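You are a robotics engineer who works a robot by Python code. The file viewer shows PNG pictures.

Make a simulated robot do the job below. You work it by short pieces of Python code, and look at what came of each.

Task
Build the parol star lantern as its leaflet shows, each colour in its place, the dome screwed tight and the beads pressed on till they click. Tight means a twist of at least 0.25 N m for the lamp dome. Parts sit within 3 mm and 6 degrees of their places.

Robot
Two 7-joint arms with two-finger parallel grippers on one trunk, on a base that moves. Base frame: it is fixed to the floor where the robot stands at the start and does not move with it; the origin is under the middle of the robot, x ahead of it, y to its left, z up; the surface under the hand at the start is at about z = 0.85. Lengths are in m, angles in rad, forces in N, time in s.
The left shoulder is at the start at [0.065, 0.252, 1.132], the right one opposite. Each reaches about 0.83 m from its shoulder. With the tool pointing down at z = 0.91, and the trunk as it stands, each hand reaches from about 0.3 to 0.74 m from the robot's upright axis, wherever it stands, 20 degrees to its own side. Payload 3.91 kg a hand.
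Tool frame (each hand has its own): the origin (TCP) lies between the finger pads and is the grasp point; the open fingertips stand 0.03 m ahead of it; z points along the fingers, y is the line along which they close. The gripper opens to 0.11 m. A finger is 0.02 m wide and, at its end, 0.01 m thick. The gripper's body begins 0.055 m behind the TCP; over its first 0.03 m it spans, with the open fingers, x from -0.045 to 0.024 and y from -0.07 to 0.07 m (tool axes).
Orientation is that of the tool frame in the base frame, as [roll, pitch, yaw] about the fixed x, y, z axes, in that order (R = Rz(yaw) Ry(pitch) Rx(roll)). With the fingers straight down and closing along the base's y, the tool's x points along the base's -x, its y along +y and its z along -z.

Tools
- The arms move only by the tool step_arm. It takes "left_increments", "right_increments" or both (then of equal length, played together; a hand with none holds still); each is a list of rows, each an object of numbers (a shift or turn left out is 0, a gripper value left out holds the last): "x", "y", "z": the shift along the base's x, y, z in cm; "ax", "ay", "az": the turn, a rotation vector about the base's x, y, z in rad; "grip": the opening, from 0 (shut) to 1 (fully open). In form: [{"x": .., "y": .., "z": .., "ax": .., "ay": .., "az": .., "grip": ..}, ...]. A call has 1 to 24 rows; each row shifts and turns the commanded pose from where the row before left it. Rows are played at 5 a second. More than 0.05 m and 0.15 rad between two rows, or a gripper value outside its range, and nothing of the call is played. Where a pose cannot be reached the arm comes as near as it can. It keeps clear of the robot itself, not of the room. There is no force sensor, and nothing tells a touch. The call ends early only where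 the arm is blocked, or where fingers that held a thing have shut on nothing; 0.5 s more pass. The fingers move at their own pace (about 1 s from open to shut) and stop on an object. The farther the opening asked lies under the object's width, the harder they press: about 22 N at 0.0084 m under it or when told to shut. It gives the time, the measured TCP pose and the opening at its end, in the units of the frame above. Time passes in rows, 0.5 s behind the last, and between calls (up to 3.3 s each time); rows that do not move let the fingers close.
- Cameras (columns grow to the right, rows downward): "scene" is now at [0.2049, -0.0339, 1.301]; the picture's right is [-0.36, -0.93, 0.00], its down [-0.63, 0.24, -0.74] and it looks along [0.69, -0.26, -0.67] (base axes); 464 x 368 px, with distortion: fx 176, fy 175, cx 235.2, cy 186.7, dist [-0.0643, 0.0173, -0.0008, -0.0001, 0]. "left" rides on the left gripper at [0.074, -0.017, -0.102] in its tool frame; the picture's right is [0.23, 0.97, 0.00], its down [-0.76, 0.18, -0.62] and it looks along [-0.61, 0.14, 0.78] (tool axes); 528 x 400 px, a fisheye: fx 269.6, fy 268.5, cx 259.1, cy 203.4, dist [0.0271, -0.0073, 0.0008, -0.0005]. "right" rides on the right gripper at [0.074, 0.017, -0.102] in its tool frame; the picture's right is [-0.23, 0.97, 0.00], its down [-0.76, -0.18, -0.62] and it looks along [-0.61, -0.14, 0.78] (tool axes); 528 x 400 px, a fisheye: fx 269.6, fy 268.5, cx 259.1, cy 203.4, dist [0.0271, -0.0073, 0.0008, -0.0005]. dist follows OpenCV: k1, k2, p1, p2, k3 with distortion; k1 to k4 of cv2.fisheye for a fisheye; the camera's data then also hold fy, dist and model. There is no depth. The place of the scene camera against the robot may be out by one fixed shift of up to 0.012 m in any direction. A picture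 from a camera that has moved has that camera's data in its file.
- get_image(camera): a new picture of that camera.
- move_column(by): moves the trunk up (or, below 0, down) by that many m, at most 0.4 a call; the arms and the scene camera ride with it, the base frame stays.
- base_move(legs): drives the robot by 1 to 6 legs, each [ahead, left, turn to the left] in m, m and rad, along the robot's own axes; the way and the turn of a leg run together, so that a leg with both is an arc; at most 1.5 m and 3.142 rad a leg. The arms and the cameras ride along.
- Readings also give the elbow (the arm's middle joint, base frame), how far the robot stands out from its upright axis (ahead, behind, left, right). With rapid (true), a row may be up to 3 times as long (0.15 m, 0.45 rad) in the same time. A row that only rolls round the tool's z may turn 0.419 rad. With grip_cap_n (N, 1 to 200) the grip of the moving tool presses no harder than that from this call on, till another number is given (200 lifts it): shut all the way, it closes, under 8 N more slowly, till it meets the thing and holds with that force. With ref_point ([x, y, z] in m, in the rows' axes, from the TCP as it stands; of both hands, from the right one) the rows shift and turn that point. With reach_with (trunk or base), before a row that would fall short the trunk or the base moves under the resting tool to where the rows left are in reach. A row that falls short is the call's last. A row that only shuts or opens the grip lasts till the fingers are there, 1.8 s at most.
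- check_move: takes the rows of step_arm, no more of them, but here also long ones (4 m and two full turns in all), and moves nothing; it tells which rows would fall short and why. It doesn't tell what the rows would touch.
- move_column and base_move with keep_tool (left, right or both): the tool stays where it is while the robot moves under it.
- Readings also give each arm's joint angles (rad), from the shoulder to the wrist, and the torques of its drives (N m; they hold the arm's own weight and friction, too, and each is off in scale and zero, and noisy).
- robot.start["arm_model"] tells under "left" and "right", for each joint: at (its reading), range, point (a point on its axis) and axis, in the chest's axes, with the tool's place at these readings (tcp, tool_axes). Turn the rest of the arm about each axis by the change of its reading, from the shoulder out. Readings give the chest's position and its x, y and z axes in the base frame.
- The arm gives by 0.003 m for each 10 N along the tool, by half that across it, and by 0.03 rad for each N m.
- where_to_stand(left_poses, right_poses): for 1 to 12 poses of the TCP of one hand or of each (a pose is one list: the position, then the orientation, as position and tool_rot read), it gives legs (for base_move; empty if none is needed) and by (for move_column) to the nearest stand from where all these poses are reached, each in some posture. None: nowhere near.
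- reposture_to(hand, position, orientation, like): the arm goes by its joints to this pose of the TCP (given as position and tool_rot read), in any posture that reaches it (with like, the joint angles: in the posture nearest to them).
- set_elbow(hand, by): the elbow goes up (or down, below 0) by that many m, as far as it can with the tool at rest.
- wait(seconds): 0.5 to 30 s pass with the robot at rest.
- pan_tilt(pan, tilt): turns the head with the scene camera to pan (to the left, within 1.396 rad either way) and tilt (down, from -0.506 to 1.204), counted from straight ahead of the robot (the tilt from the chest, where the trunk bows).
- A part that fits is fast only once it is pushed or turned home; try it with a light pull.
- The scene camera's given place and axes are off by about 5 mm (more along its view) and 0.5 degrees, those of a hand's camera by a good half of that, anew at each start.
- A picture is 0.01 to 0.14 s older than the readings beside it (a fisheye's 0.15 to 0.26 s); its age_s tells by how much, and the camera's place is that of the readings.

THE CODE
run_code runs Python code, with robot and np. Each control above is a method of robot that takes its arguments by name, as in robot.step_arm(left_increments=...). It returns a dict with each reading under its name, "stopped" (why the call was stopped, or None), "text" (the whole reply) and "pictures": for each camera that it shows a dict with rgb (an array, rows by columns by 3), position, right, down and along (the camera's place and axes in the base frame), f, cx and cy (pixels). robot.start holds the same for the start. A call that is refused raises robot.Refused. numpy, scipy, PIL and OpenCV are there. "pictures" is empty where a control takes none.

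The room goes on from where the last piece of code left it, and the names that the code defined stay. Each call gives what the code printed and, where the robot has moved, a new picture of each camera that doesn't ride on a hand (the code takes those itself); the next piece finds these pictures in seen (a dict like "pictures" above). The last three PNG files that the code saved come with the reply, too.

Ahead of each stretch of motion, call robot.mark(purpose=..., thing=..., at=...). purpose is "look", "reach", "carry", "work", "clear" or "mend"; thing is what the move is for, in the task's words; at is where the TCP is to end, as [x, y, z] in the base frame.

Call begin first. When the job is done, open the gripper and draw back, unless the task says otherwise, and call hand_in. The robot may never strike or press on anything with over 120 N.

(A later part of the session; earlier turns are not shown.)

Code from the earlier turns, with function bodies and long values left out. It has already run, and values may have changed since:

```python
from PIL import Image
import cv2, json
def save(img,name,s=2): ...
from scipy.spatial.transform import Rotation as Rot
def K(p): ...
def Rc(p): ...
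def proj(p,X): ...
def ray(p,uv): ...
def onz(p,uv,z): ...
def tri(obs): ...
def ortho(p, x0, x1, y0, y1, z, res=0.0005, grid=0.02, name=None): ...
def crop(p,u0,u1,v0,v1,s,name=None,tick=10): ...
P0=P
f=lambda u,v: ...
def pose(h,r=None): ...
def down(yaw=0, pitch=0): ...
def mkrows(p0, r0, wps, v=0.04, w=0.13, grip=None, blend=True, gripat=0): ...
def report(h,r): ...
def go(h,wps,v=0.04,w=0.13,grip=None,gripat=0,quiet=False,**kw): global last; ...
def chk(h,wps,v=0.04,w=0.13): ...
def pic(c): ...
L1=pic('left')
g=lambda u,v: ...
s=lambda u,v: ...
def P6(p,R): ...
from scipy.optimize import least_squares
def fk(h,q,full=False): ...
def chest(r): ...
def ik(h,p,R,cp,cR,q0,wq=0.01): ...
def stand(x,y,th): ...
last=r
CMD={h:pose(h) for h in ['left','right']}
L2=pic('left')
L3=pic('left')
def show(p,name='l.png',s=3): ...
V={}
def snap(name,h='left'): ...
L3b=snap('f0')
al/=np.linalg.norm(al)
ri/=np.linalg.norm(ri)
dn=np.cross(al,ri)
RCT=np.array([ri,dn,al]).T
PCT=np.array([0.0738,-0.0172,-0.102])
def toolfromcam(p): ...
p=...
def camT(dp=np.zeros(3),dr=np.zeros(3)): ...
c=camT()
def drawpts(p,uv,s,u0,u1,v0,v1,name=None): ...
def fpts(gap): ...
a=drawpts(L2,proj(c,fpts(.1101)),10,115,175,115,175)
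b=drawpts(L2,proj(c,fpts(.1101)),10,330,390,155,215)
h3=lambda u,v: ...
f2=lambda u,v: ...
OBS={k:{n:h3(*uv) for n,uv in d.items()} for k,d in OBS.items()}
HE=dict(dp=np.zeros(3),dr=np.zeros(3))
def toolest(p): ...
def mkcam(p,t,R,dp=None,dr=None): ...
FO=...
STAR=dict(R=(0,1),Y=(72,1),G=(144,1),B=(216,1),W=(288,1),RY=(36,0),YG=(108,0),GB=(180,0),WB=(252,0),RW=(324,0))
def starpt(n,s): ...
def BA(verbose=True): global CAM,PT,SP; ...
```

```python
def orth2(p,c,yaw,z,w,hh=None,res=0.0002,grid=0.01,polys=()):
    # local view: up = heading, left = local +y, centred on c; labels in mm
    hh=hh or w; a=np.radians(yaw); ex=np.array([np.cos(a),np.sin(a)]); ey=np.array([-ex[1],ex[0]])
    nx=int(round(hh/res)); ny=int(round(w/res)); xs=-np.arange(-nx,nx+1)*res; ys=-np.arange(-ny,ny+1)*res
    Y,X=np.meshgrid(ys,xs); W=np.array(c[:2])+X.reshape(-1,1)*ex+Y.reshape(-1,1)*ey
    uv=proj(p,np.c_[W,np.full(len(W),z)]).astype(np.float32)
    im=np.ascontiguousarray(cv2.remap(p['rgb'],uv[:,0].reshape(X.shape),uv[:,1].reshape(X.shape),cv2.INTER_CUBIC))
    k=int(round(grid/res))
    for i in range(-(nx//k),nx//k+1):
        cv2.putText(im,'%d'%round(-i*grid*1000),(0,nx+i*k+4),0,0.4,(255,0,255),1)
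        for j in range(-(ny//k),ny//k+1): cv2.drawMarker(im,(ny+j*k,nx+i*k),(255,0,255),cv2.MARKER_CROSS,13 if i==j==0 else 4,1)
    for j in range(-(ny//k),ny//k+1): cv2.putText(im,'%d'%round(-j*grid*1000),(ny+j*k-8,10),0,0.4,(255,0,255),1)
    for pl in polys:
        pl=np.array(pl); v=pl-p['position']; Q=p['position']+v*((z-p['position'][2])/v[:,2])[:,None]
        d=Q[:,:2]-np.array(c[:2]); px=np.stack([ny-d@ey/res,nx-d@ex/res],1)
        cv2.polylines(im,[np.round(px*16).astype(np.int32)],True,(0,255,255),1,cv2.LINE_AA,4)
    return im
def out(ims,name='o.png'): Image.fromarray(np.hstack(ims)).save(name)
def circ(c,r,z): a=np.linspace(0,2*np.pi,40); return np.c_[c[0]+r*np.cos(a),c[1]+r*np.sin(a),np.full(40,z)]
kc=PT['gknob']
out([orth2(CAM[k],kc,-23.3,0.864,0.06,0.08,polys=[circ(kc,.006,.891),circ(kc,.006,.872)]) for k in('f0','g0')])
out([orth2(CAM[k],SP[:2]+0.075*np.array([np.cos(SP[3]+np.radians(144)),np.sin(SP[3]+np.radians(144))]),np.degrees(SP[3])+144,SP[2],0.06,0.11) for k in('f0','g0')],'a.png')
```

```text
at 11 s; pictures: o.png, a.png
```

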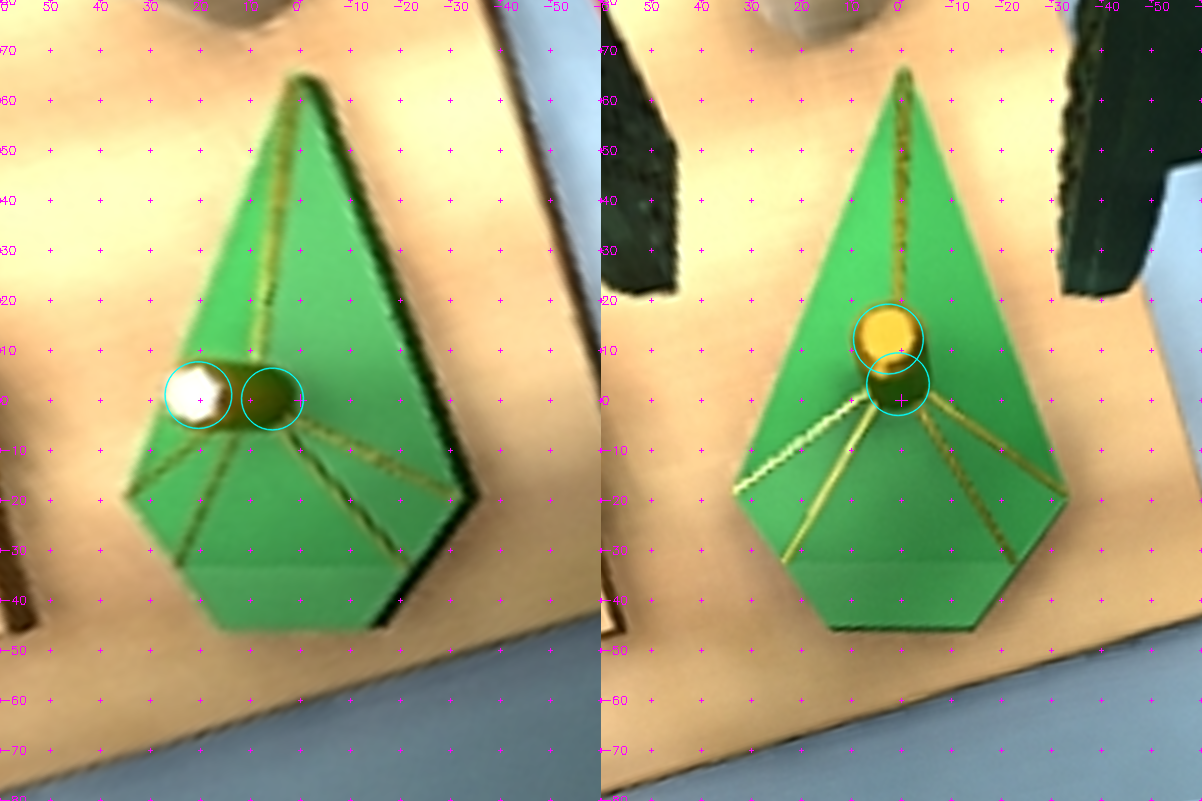

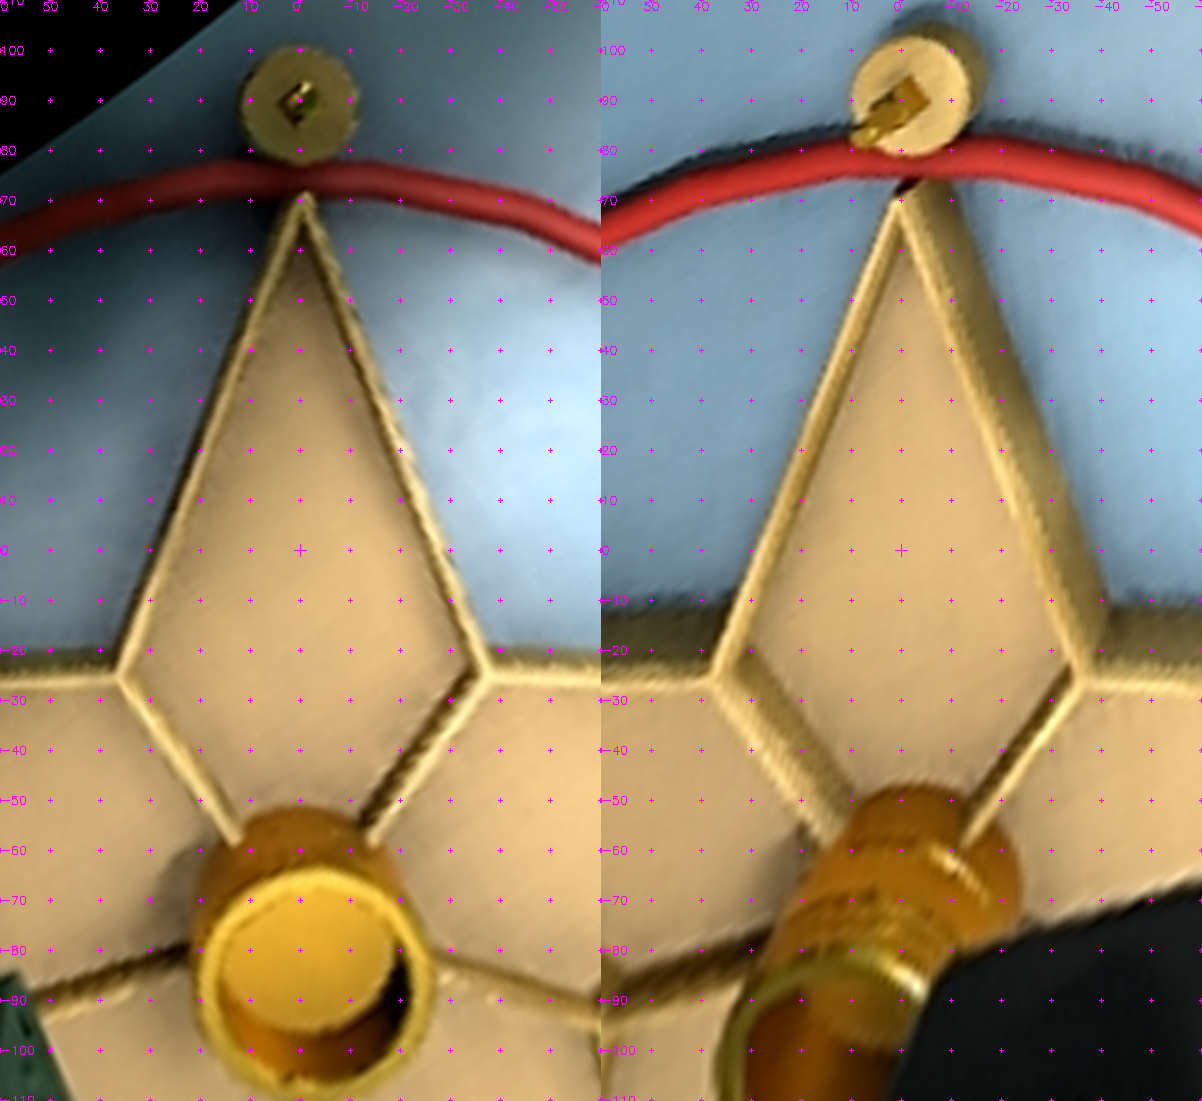

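```python
CMD['left']=(CMD['left'][0]+[0.0004,-0.0005,0.0008],CMD['left'][1])
def view(name,h='left'):
    p=snap(name); t,R=toolest(p); c=mkcam(p,t,R); CAM[name]=c
    print(name,'est-cmd mm',np.round((t-CMD[h][0])*1000,1),'cam-derived',np.round((toolfromcam(p)[0]-CMD[h][0])*1000,1),'deg',np.round(np.degrees((R*CMD[h][1].inv()).as_rotvec()),2))
    return c
r=go('left',[((0.6009,-0.2386,0.9075),down(-23.6))],v=0.025,grip=0.03)
c=view('g1'); show(c)
out([orth2(c,kc,-23.6,0.864,0.06,0.08,polys=[circ(kc,.006,.891),circ(kc,.006,.872)])])
print(r['text'])
```

```text
left t 12.2 pos [ 0.5992 -0.2399  0.9071] err mm [-1.7 -1.3 -0.4] rot err deg [-0.17 -0.3   0.19] gap 0.0298 stopped None
   q [1.906, 1.435, -1.541, 2.265, -1.66, 1.496, -2.107] tau [9.1, 1.18, 7.35, 1.52, 0.11, -0.29, -0.04]
g1 est-cmd mm [-1.5 -1.2 -0.3] cam-derived [-1.3 -1.2 -0.2] deg [-0.13 -0.32  0.19]
time_s: 12.2
left_position: [0.5992, -0.2399, 0.9071]
left_tool_rot: [-3.141, 0.006, 2.733]
left_finger_gap: 0.0298
left_joint angles: [1.906, 1.435, -1.541, 2.265, -1.66, 1.496, -2.107]
left_joint torques: [9.1, 1.18, 7.35, 1.52, 0.11, -0.29, -0.04]
left_elbow: [0.5304, 0.0601, 1.1235]
right_position: [0.144, -0.8631, 1.098]
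right_tool_rot: [3.142, 0.001, 2.531]
right_finger_gap: 0.1099
right_joint angles: [0.524, 1.953, 0.251, 2.142, 2.051, -1.602, 0.618]
right_joint torques: [6.5, 11.5, 3.6, -3.18, 0.09, -0.06, 0.01]
right_elbow: [-0.1627, -0.8385, 1.2627]
left joints allow a turn about the tool's z of: [0.873, -5.061]
trunk travel left (down, up): [-0.396, 0.118]
robot x, y, heading: [0.0858, -0.3323, -0.614]
stands out: [0.42, 0.293, 0.646, 0.637]
chest position: [0.1242, -0.3591, 1.1411]
chest axes: [[0.7283, -0.5098, -0.4579], [0.5735, 0.8192, 0.0], [0.3751, -0.2626, 0.889]]
head pan, tilt: [0.62, 0.848]
at 12 s; pictures: scene, l.png, o.png
```

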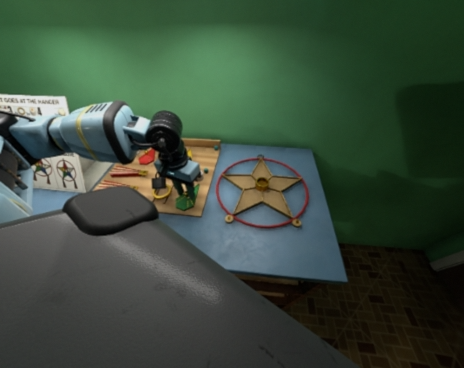

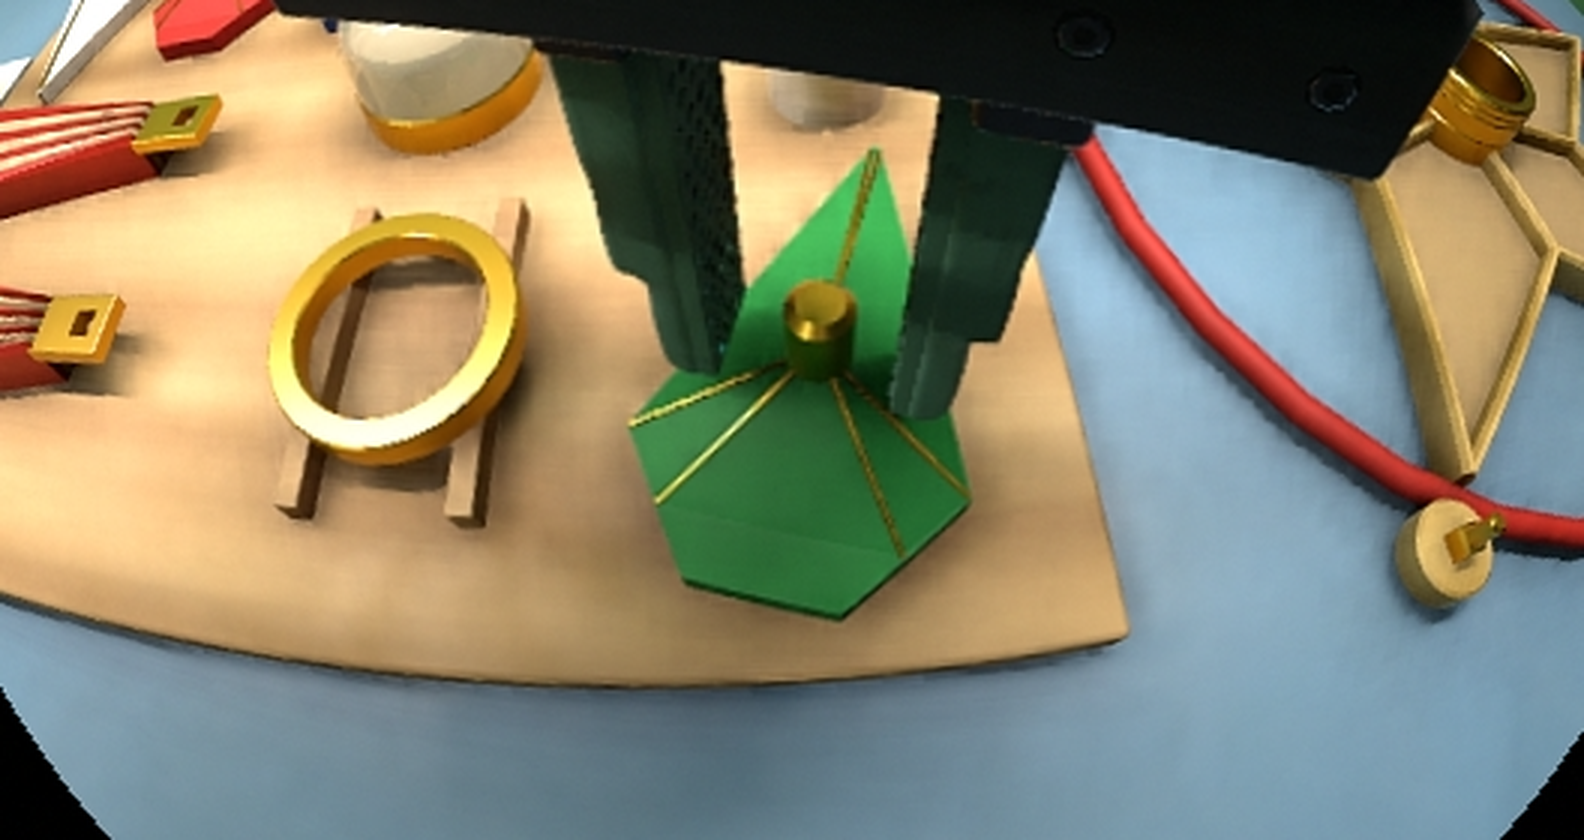

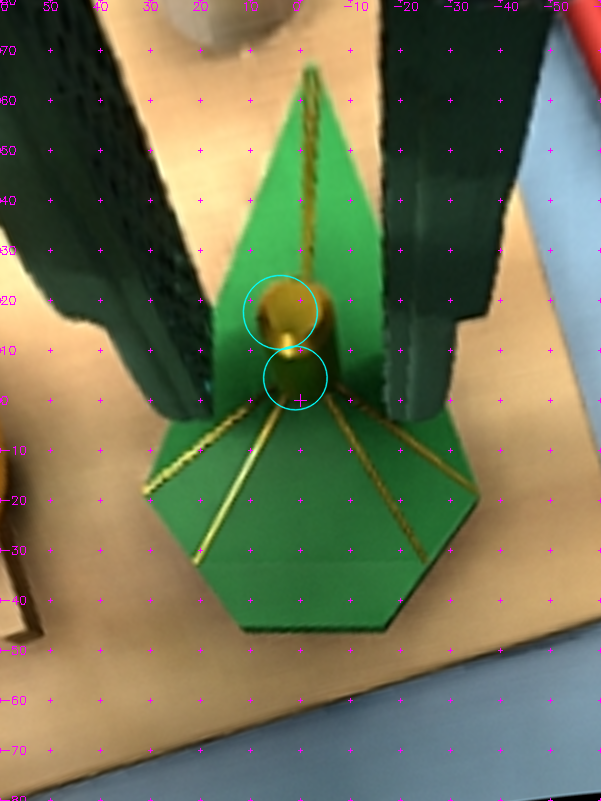

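```python
def toolest(p):
    t,R=toolfromcam(p)
    if 'tp' in p:
        t=0.15*t+0.15*p['tp']+0.7*p['cmd'][0]; R=Rot.concatenate([R,p['tR'],p['cmd'][1]]).mean([.45,.45,.1])
    return t,R
def grip(h,gap,**kw):
    global last
    last=robot.step_arm(**{h+'_increments':[dict(grip=float(np.clip(gap/0.11,0,1)))]},**kw); report(h,last); return last
YP={'left':[-23.6,0.]}
def arc(h,p1,yaw1,ztop,pitch1=0,r=0.03,vend=0.02,v=0.04,vstart=0.025):
    # up, over and down on one rounded path; the turn runs on the way over
    p0=CMD[h][0]; p1=np.array(p1,float); y0,q0=YP[h]
    A=np.r_[p0[:2],max(ztop,p0[2])]; B=np.r_[p1[:2],max(ztop,p1[2])]
    L=np.linalg.norm(B-A); u=(B-A)/L; rh=min(r*1.5,L/2.2)
    ra=min(r,A[2]-p0[2]); rb=min(r,B[2]-p1[2]); pts=[]
    def bez(a,b,c): return [(1-t)**2*a+2*t*(1-t)*b+t*t*c for t in np.linspace(0,1,7)]
    pts+=bez(A-[0,0,ra],A,A+u*rh)
    pts+=[A+u*(rh+(L-2*rh)*t) for t in (.25,.5,.75)]
    pts+=bez(B-u*rh,B,B-[0,0,rb]); pts.append(p1)
    Lh=np.linalg.norm((B-A)[:2]); wps=[]
    for i,q in enumerate(pts):
        s=np.linalg.norm((q-A)[:2])/Lh
        wps.append((q,down(y0+(yaw1-y0)*s,q0+(pitch1-q0)*s),vstart if i==0 else vend if i==len(pts)-1 else v))
    return wps
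def fly(h,p1,yaw1,ztop,pitch1=0,grip=None,gripat=0,check=False,extra=[],**kw):
    wps=arc(h,p1,yaw1,ztop,pitch1,**kw)+extra
    if check: return chk(h,wps,w=0.145)
    r=go(h,wps,w=0.145,grip=grip,gripat=gripat); YP[h]=[yaw1,pitch1]; return r
def mv(h,p1,yaw1=None,pitch1=None,**kw):
    if yaw1 is not None: YP[h][0]=yaw1
    if pitch1 is not None: YP[h][1]=pitch1
    return go(h,[(p1,down(*YP[h]))],**kw)
def U(a): return np.array([np.cos(np.radians(a)),np.sin(np.radians(a)),0])
FC=np.array([SP[0],SP[1],0]); FA=np.degrees(SP[3])
grip('left',0)
c=view('g2')
a=FA+144; tgt=FC+U(a)*0.072+[0,0,0.922]
out([orth2(c,kc,-23.6,0.864,0.06,0.08,polys=[circ(kc,.006,.891),circ(kc,.006,.872)])])
fly('left',tgt,a,0.975,check=True)
```

```text
left t 13.0 pos [ 0.5992 -0.2399  0.9071] err mm [-1.7 -1.3 -0.4] rot err deg [-0.17 -0.3   0.19] gap 0.0116 stopped None
   q [1.906, 1.435, -1.541, 2.265, -1.66, 1.496, -2.105] tau [8.81, 1.19, 6.96, 1.6, 0.07, -0.19, -0.09]
g2 est-cmd mm [-0.4 -0.4 -0.1] cam-derived [-1.3 -1.3 -0.1] deg [-0.11 -0.3   0.17]
24 every row is in reach
at 13 s; pictures: scene, o.png
```

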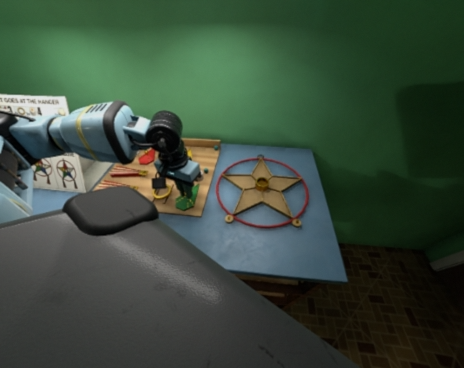

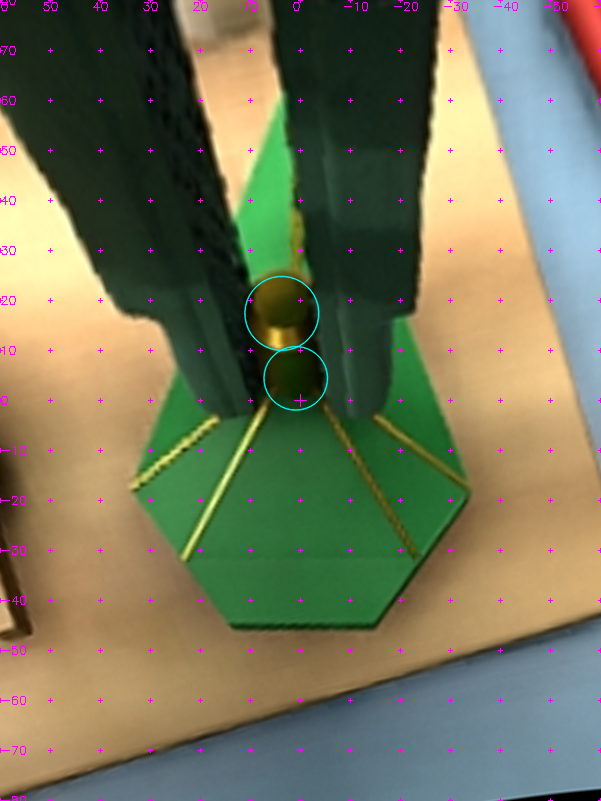

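```python
robot.mark(purpose='carry',thing='green star point',at=[float(v) for v in FC+U(a)*0.069+[0,0,0.907]])
r=fly('left',tgt,a,0.975)
c=view('g3'); show(c)
PAN=np.array([(66.5,0),(-18.3,33.4),(-45.2,14.2),(-45.2,-14.2),(-18.3,-33.4)])/1000
def panel(cn,yaw,z): return np.array([np.r_[(np.r_[cn[:2],0]+U(yaw)*x+U(yaw+90)*y)[:2],z] for x,y in PAN])
def starpoly(s): return [np.array([starpt(n,s) for n in ['R','RY','Y','YG','G','GB','B','WB','W','RW']])]+[np.array([starpt(n,s),s[:3]]) for n in ['RY','YG','GB','WB','RW']]
out([orth2(c,FC+U(a)*0.03,a,SP[2],0.07,0.11,polys=starpoly(SP)+[panel(tgt,a,tgt[2]-0.0435)]),orth2(c,FC+U(a)*0.03,a,SP[2],0.07,0.11)])
```

```text
left t 18.2 pos [ 0.5973 -0.4303  0.9217] err mm [ 0.2 -1.1 -0.3] rot err deg [-0.03  0.1  -0.32] gap 0.0116 stopped None
   q [2.007, 0.82, -1.593, 1.934, -1.609, 1.534, 1.011] tau [16.2, -0.59, 8.47, 0.8, 0.02, -0.29, -0.12]
g3 est-cmd mm [-0.1 -0.2  0. ] cam-derived [-0.5 -0.1  0.5] deg [ 0.04  0.13 -0.29]
at 18 s; pictures: scene, l.png, o.png
```

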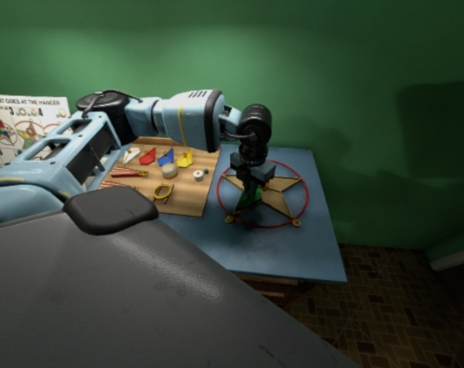

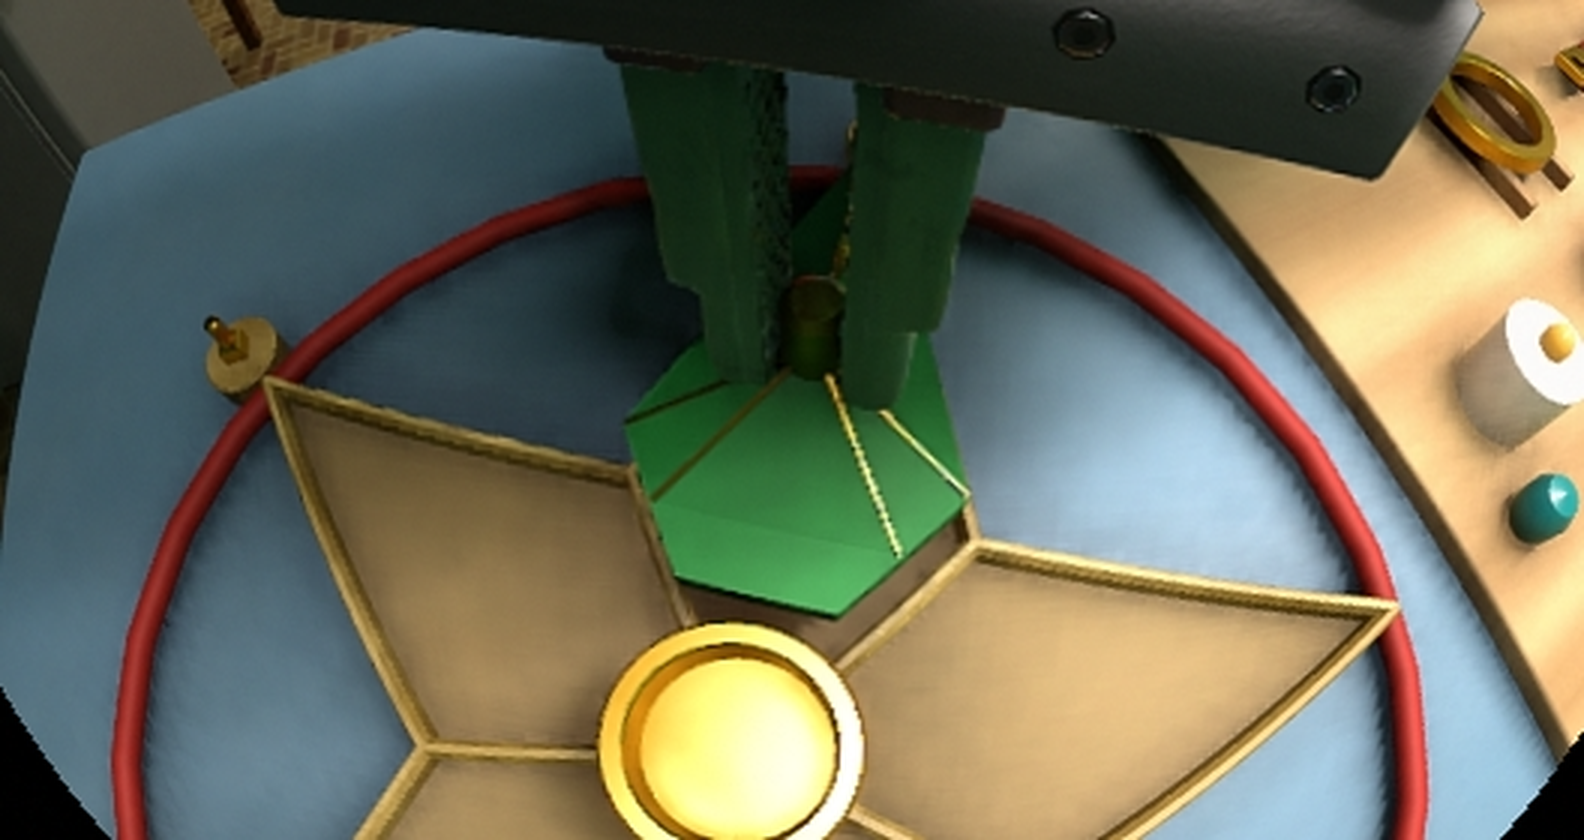

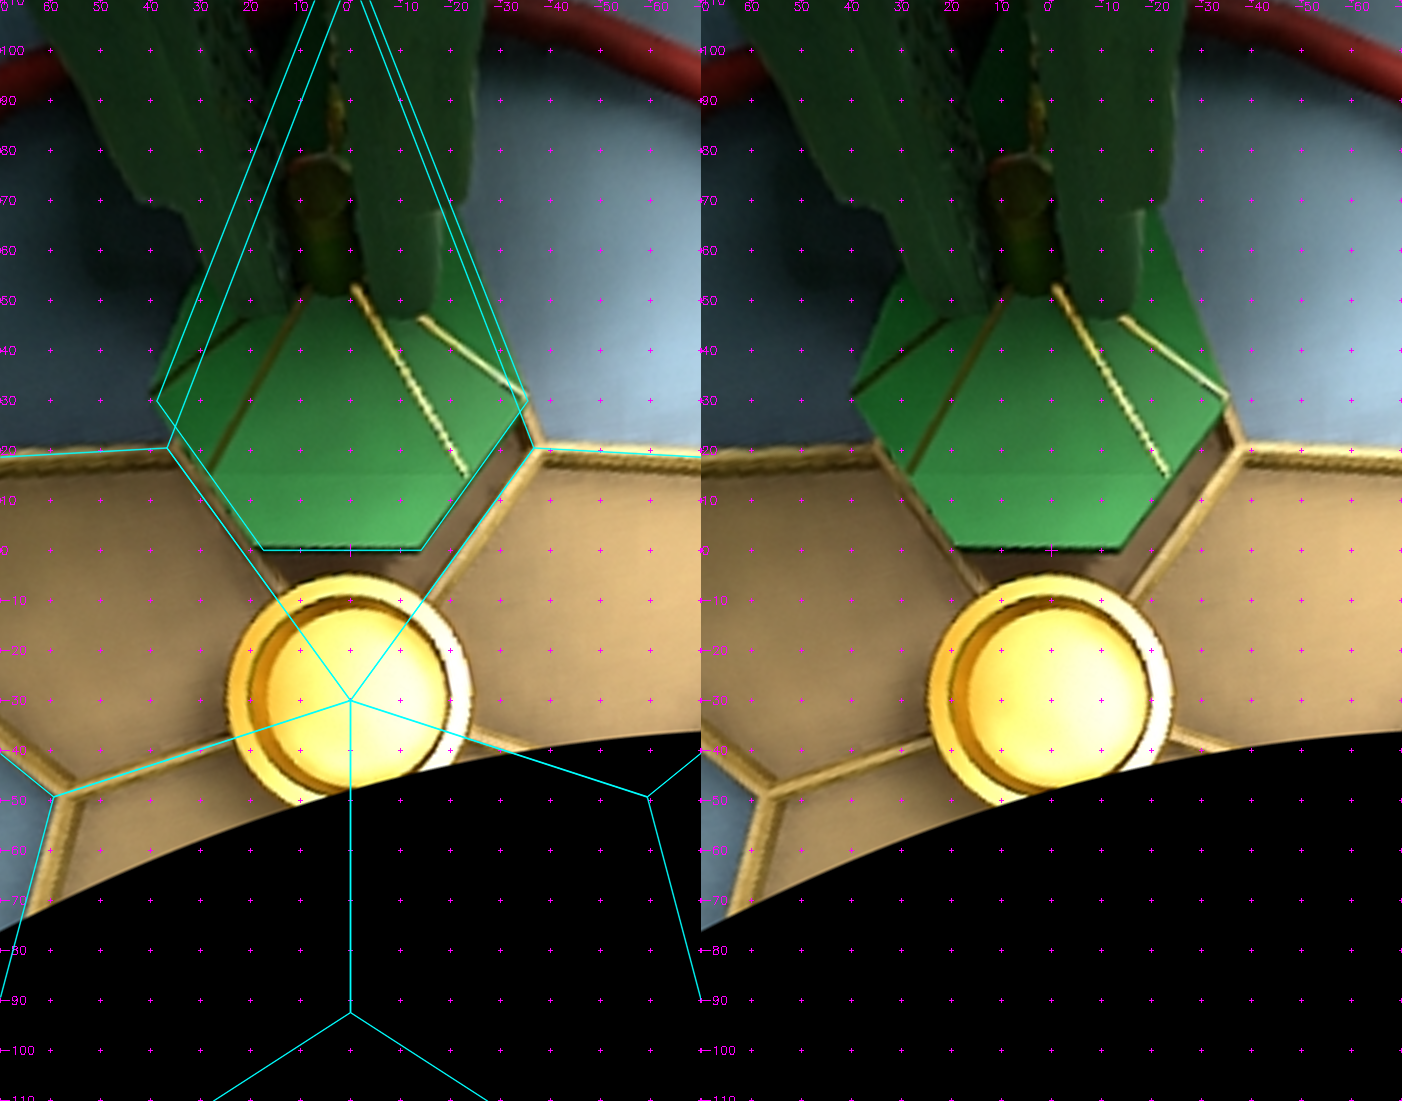

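```python
def addobs(k,**d): OBS[k]={n:h3(*uv) for n,uv in d.items()}
addobs('g3',GB=(631,472),YG=(976,545),B=(267,381),Y=(1394,606),WB=(421,748),pegR=(241,355),flame=(1559,342),bead2=(1545,508))
addobs('g1',trayR=(1128,634),gtip=(875,150),gsl=(627,426),gsr=(972,497),gil=(684,579),gir=(843,615),gknob=(820,304),t1=(182,118),t2=(82,321),wtip=(41,95),rail1=(462,518),rail2=(287,508),G=(1470,471),GB=(1556,250),W=(1578,38),pegL=(1455,548))
OBS['g0']['bead2']=h3(868,112)
BA()
c=CAM['g3']; FC=np.array([SP[0],SP[1],0]); FA=np.degrees(SP[3]); print(FC,FA,c['T']-tgt)
out([orth2(c,FC+U(FA+144)*0.05,FA+144,SP[2],0.14,0.04,polys=starpoly(SP))],'a.png')
out([orth2(c,FC+U(FA+144)*0.05,FA+144,z,0.05,0.05,res=0.000125) for z in (SP[2],c['T'][2]-0.0435)])
```

```text
rms 0.7627885200831308 dp [0.0002 0.0019 0.0017] [0.0005 0.0003 0.0007] dr [-0.0022 -0.0039  0.0026] [0.0014 0.0021 0.0014] fing [ 0.0011 -0.0001 -0.0004] 
star [ 0.652  -0.4751  0.8625 -0.0779  0.145   0.0624] [0.0005 0.0006 0.0009 0.0019 0.0005 0.0003]
f0 [ 0.0012 -0.0003  0.0008 -0.0006 -0.0045  0.0002] {'gil': array([-0. , -1.3]), 'RY': array([0.4, 0.9]), 'RW': array([-1.1,  0.8]), 'G': array([-0.2, -1.1]), 't2': array([-1.1,  0.3])}
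g0 [ 0.0004 -0.0002 -0.0003  0.0004  0.0003  0.001 ] {'G': array([ 1.2, -0.4])}
l2 [-0.0003 -0.0001 -0.0007  0.0004  0.0004 -0.    ] {}
l1 [-0.0014 -0.001  -0.0005 -0.      0.0009 -0.0007] {}
s0 [-0.0001  0.0012  0.0005  0.0003 -0.0006 -0.    ] {'trayR': array([ 0.5, -0.9]), 'YG': array([-0.9,  0.9])}
g3 [-0.0006 -0.0004  0.001   0.0006 -0.     -0.0011] {}
g1 [-0.      0.0011 -0.0006  0.0013  0.0006 -0.0004] {}
bead1 [ 0.8579 -0.3075  0.8676]
bead2 [ 0.7229 -0.2824  0.8661]
bknob [ 0.8043 -0.1171  0.8903]
flame [ 0.6926 -0.2595  0.8879]
gil [ 0.5644 -0.2079  0.8662]
gir [ 0.5541 -0.234   0.862 ]
gknob [ 0.601  -0.2387  0.8911]
gsl [ 0.5962 -0.2005  0.8659]
gsr [ 0.5703 -0.2618  0.8642]
gtip [ 0.6596 -0.2646  0.8652]
hang [ 0.8158 -0.487   0.8567]
pegL [ 0.5273 -0.3686  0.859 ]
pegR [ 0.5132 -0.5605  0.859 ]
rail1 [ 0.582  -0.1654  0.8629]
rail2 [ 0.5868 -0.125   0.8629]
rknob [ 0.8122 -0.0401  0.8905]
t1 [ 0.7101 -0.0626  0.8735]
t2 [ 0.6355 -0.0542  0.8733]
trayR [ 0.5382 -0.2867  0.8549]
wknob [0.8231 0.0361 0.8923]
wtip [0.7598 0.0426 0.8664]
yknob [ 0.7944 -0.1949  0.891 ]
[ 0.652  -0.4751  0.    ] -4.4605962276725055 [-0.0007 -0.0006  0.001 ]
at 18 s; pictures: a.png, o.png
```

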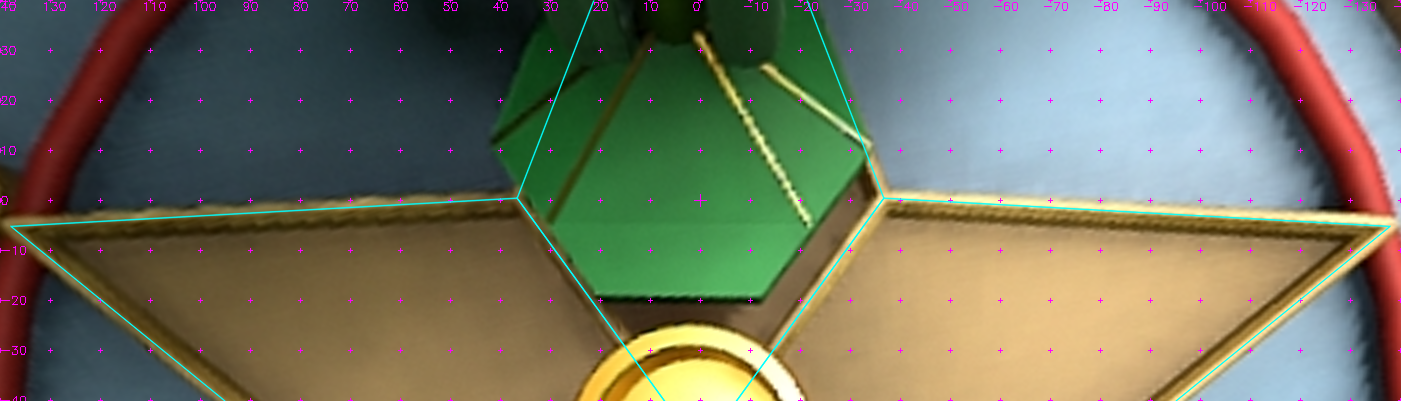

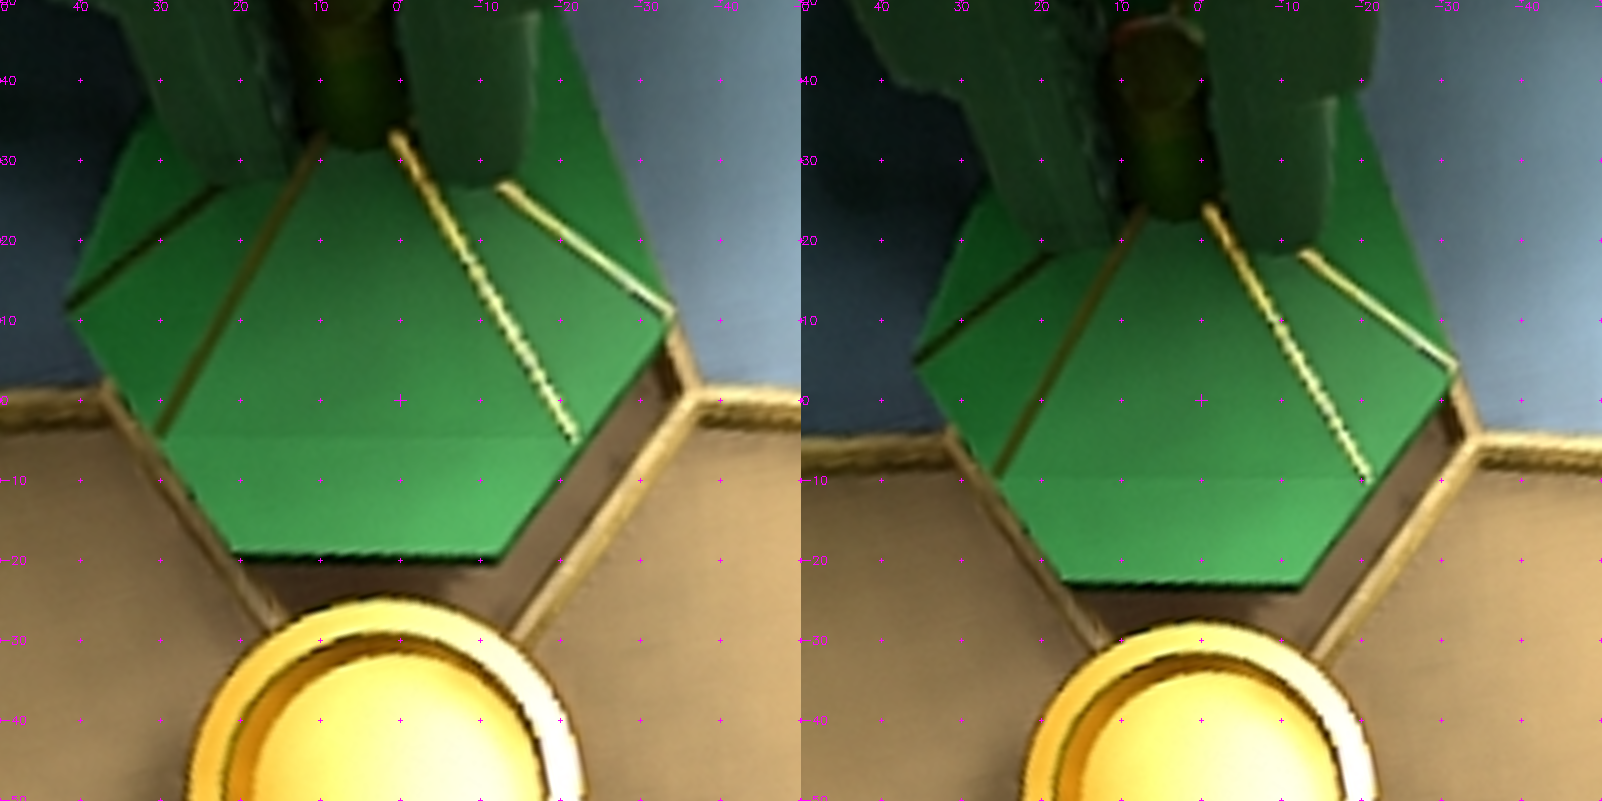

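```python
def lower(h,dx,dy,dyaw,z,a=None,z1=0.002,v=0.008):
    a=YP[h][0] if a is None else a
    p=CMD[h][0]+U(a)*dx/1000+U(a+90)*dy/1000; YP[h][0]+=dyaw; R=down(*YP[h])
    p1=p-[0,0,z1]; d=max(np.linalg.norm(p1-CMD[h][0]),1e-4)
    return go(h,[(p1,R,d/1.5),(np.r_[p[:2],z],R,v)])
r=lower('left',-2.7,-1.7,0.7,0.906)
c=view('g4'); show(c)
out([orth2(c,FC+U(FA+144)*0.05,FA+144,SP[2],0.07,0.05,res=0.000125)])
```

```text
left t 19.7 pos [ 0.6004 -0.4301  0.9062] err mm [ 0.1 -0.5  0.2] rot err deg [-0.08  0.22 -0.1 ] gap 0.0116 stopped None
   q [2.021, 0.82, -1.639, 1.922, -1.616, 1.494, 1.019] tau [15.41, 0.21, 8.08, 0.77, -0.34, -0.26, -0.07]
g4 est-cmd mm [-0.1 -0.2  0.2] cam-derived [-0.8 -1.2  1.2] deg [-0.    0.2  -0.05]
at 20 s; pictures: scene, l.png, o.png
```

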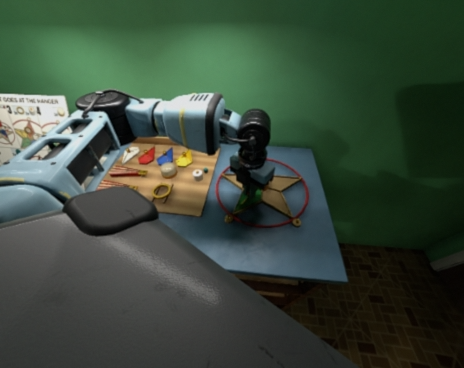

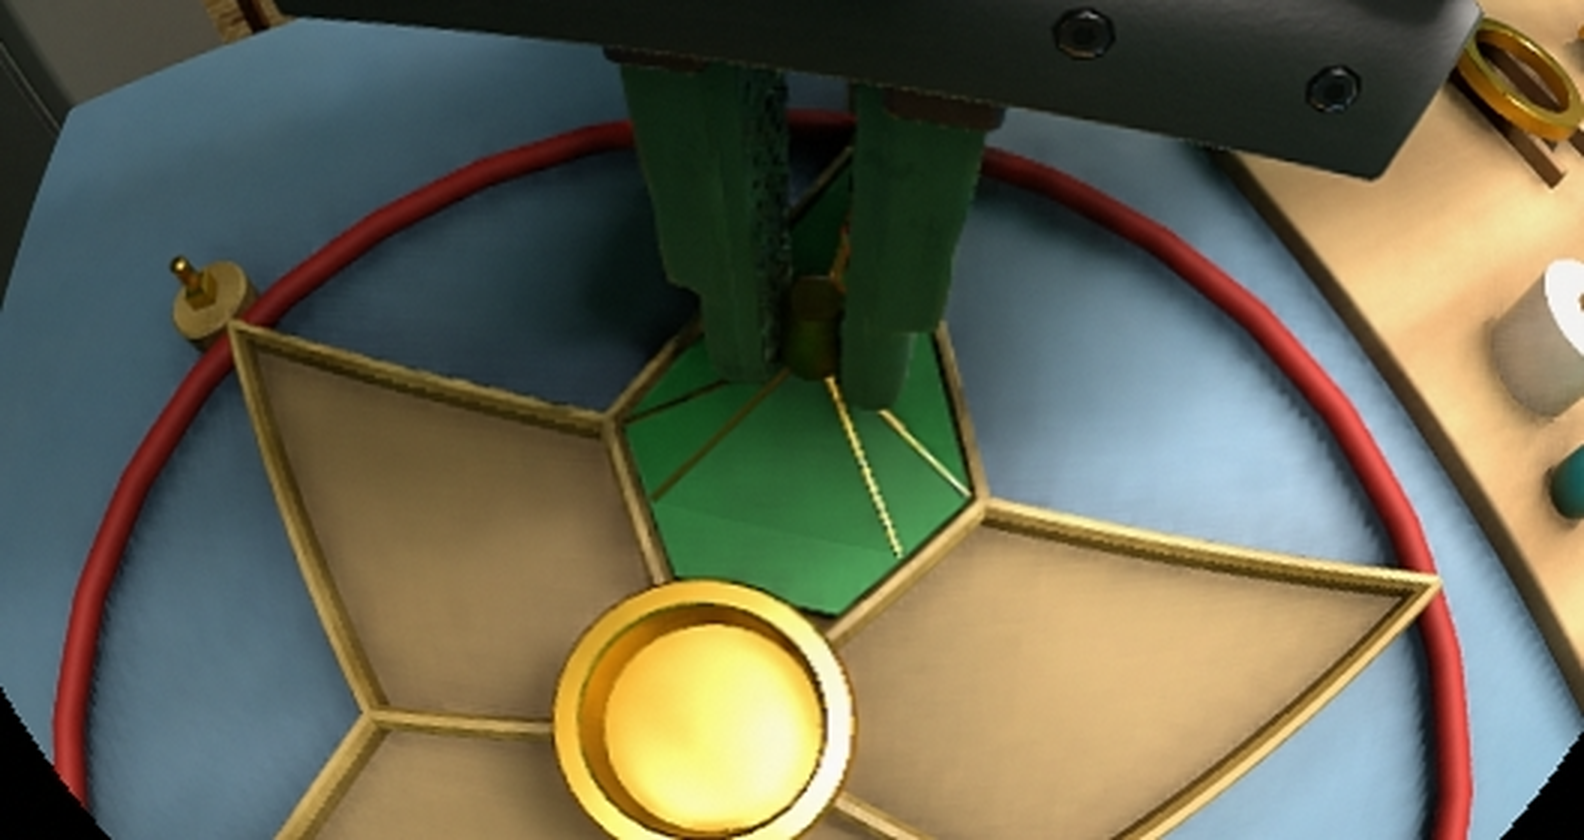

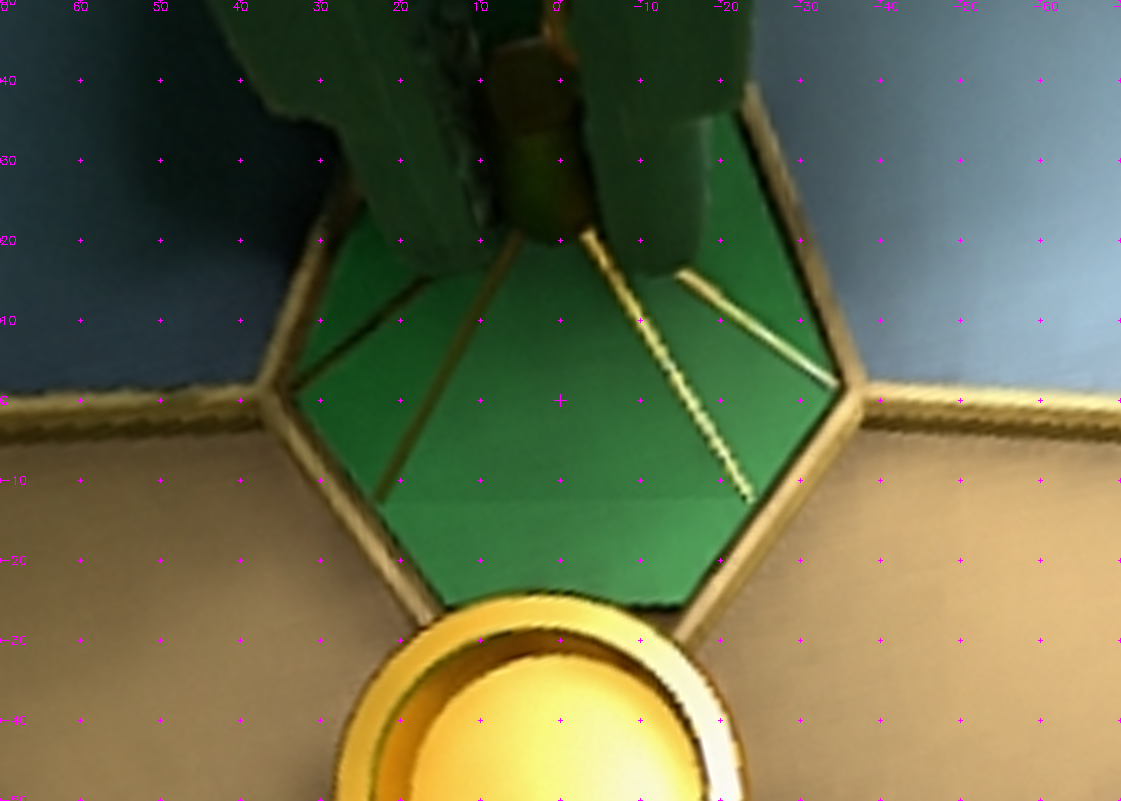

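```python
def jac(h,r):
    q=np.array(r[h+'_joint angles']); cp,cR=chest(r); T,A=fk(h,q); J=np.zeros((6,7))
    for i in range(7):
        d=q.copy(); d[i]+=1e-5; T2,A2=fk(h,d); J[:3,i]=cR@(T2-T)/1e-5; J[3:,i]=cR@Rot.from_matrix(A2@A.T).as_rotvec()/1e-5
    return J
def force(h,r,r0):
    J=jac(h,r); dt=np.array(r[h+'_joint torques'])-np.array(r0[h+'_joint torques']); w=1/np.array([.4,.4,.3,.3,.12,.1,.05])
    F=np.linalg.lstsq(J[:3].T*w[:,None],dt*w,rcond=None)[0]; print('force by tool N',np.round(F,1),'dtau',np.round(dt,2)); return F
r0=last
r=mv('left',CMD['left'][0]-[0,0,0.0015]); force('left',r,r0)
c=view('g5')
robot.mark(purpose='clear',thing='green star point',at=[0.60,-0.43,0.95])
r=grip('left',0.03); force('left',r,r0)
c2=view('g6')
out([orth2(k,FC+U(FA+144)*0.08,FA+144,SP[2],0.05,0.08,res=0.00016) for k in (c,c2)])
out([orth2(CAM['f0'],PT[n],hd,0.8645,0.04,0.075) for n,hd in [('wknob',175),('rknob',-5),('bknob',-5),('yknob',-5)]],'a.png')
```

```text
left t 20.0 pos [ 0.6004 -0.4301  0.9062] err mm [ 0.1 -0.5  1.7] rot err deg [ 0.    0.15 -0.1 ] gap 0.0116 stopped None
   q [2.021, 0.82, -1.639, 1.922, -1.616, 1.496, 1.019] tau [14.7, -0.38, 7.46, 0.73, -0.1, -0.16, -0.01]
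force by tool N [-1.   0.4 -1.3] dtau [-0.71 -0.59 -0.62 -0.04  0.24  0.1   0.06]
g5 est-cmd mm [-0.1 -0.3  0.7] cam-derived [-0.8 -1.2  2.7] deg [ 0.06  0.15 -0.05]
left t 20.6 pos [ 0.6009 -0.4304  0.904 ] err mm [ 0.6 -0.8 -0.5] rot err deg [ 0.    0.15 -0.1 ] gap 0.0297 stopped None
   q [2.018, 0.819, -1.641, 1.922, -1.621, 1.492, 1.019] tau [16.09, -0.42, 8.31, 1.64, 0.03, -0.25, -0.09]
force by tool N [-2.1  0.3  2. ] dtau [ 0.68 -0.63  0.23  0.87  0.37  0.01 -0.02]
g6 est-cmd mm [ 0.1 -0.4 -0.1] cam-derived [-0.1 -1.6 -0.5] deg [ 0.03  0.13 -0.05]
at 21 s; pictures: scene, o.png, a.png
```

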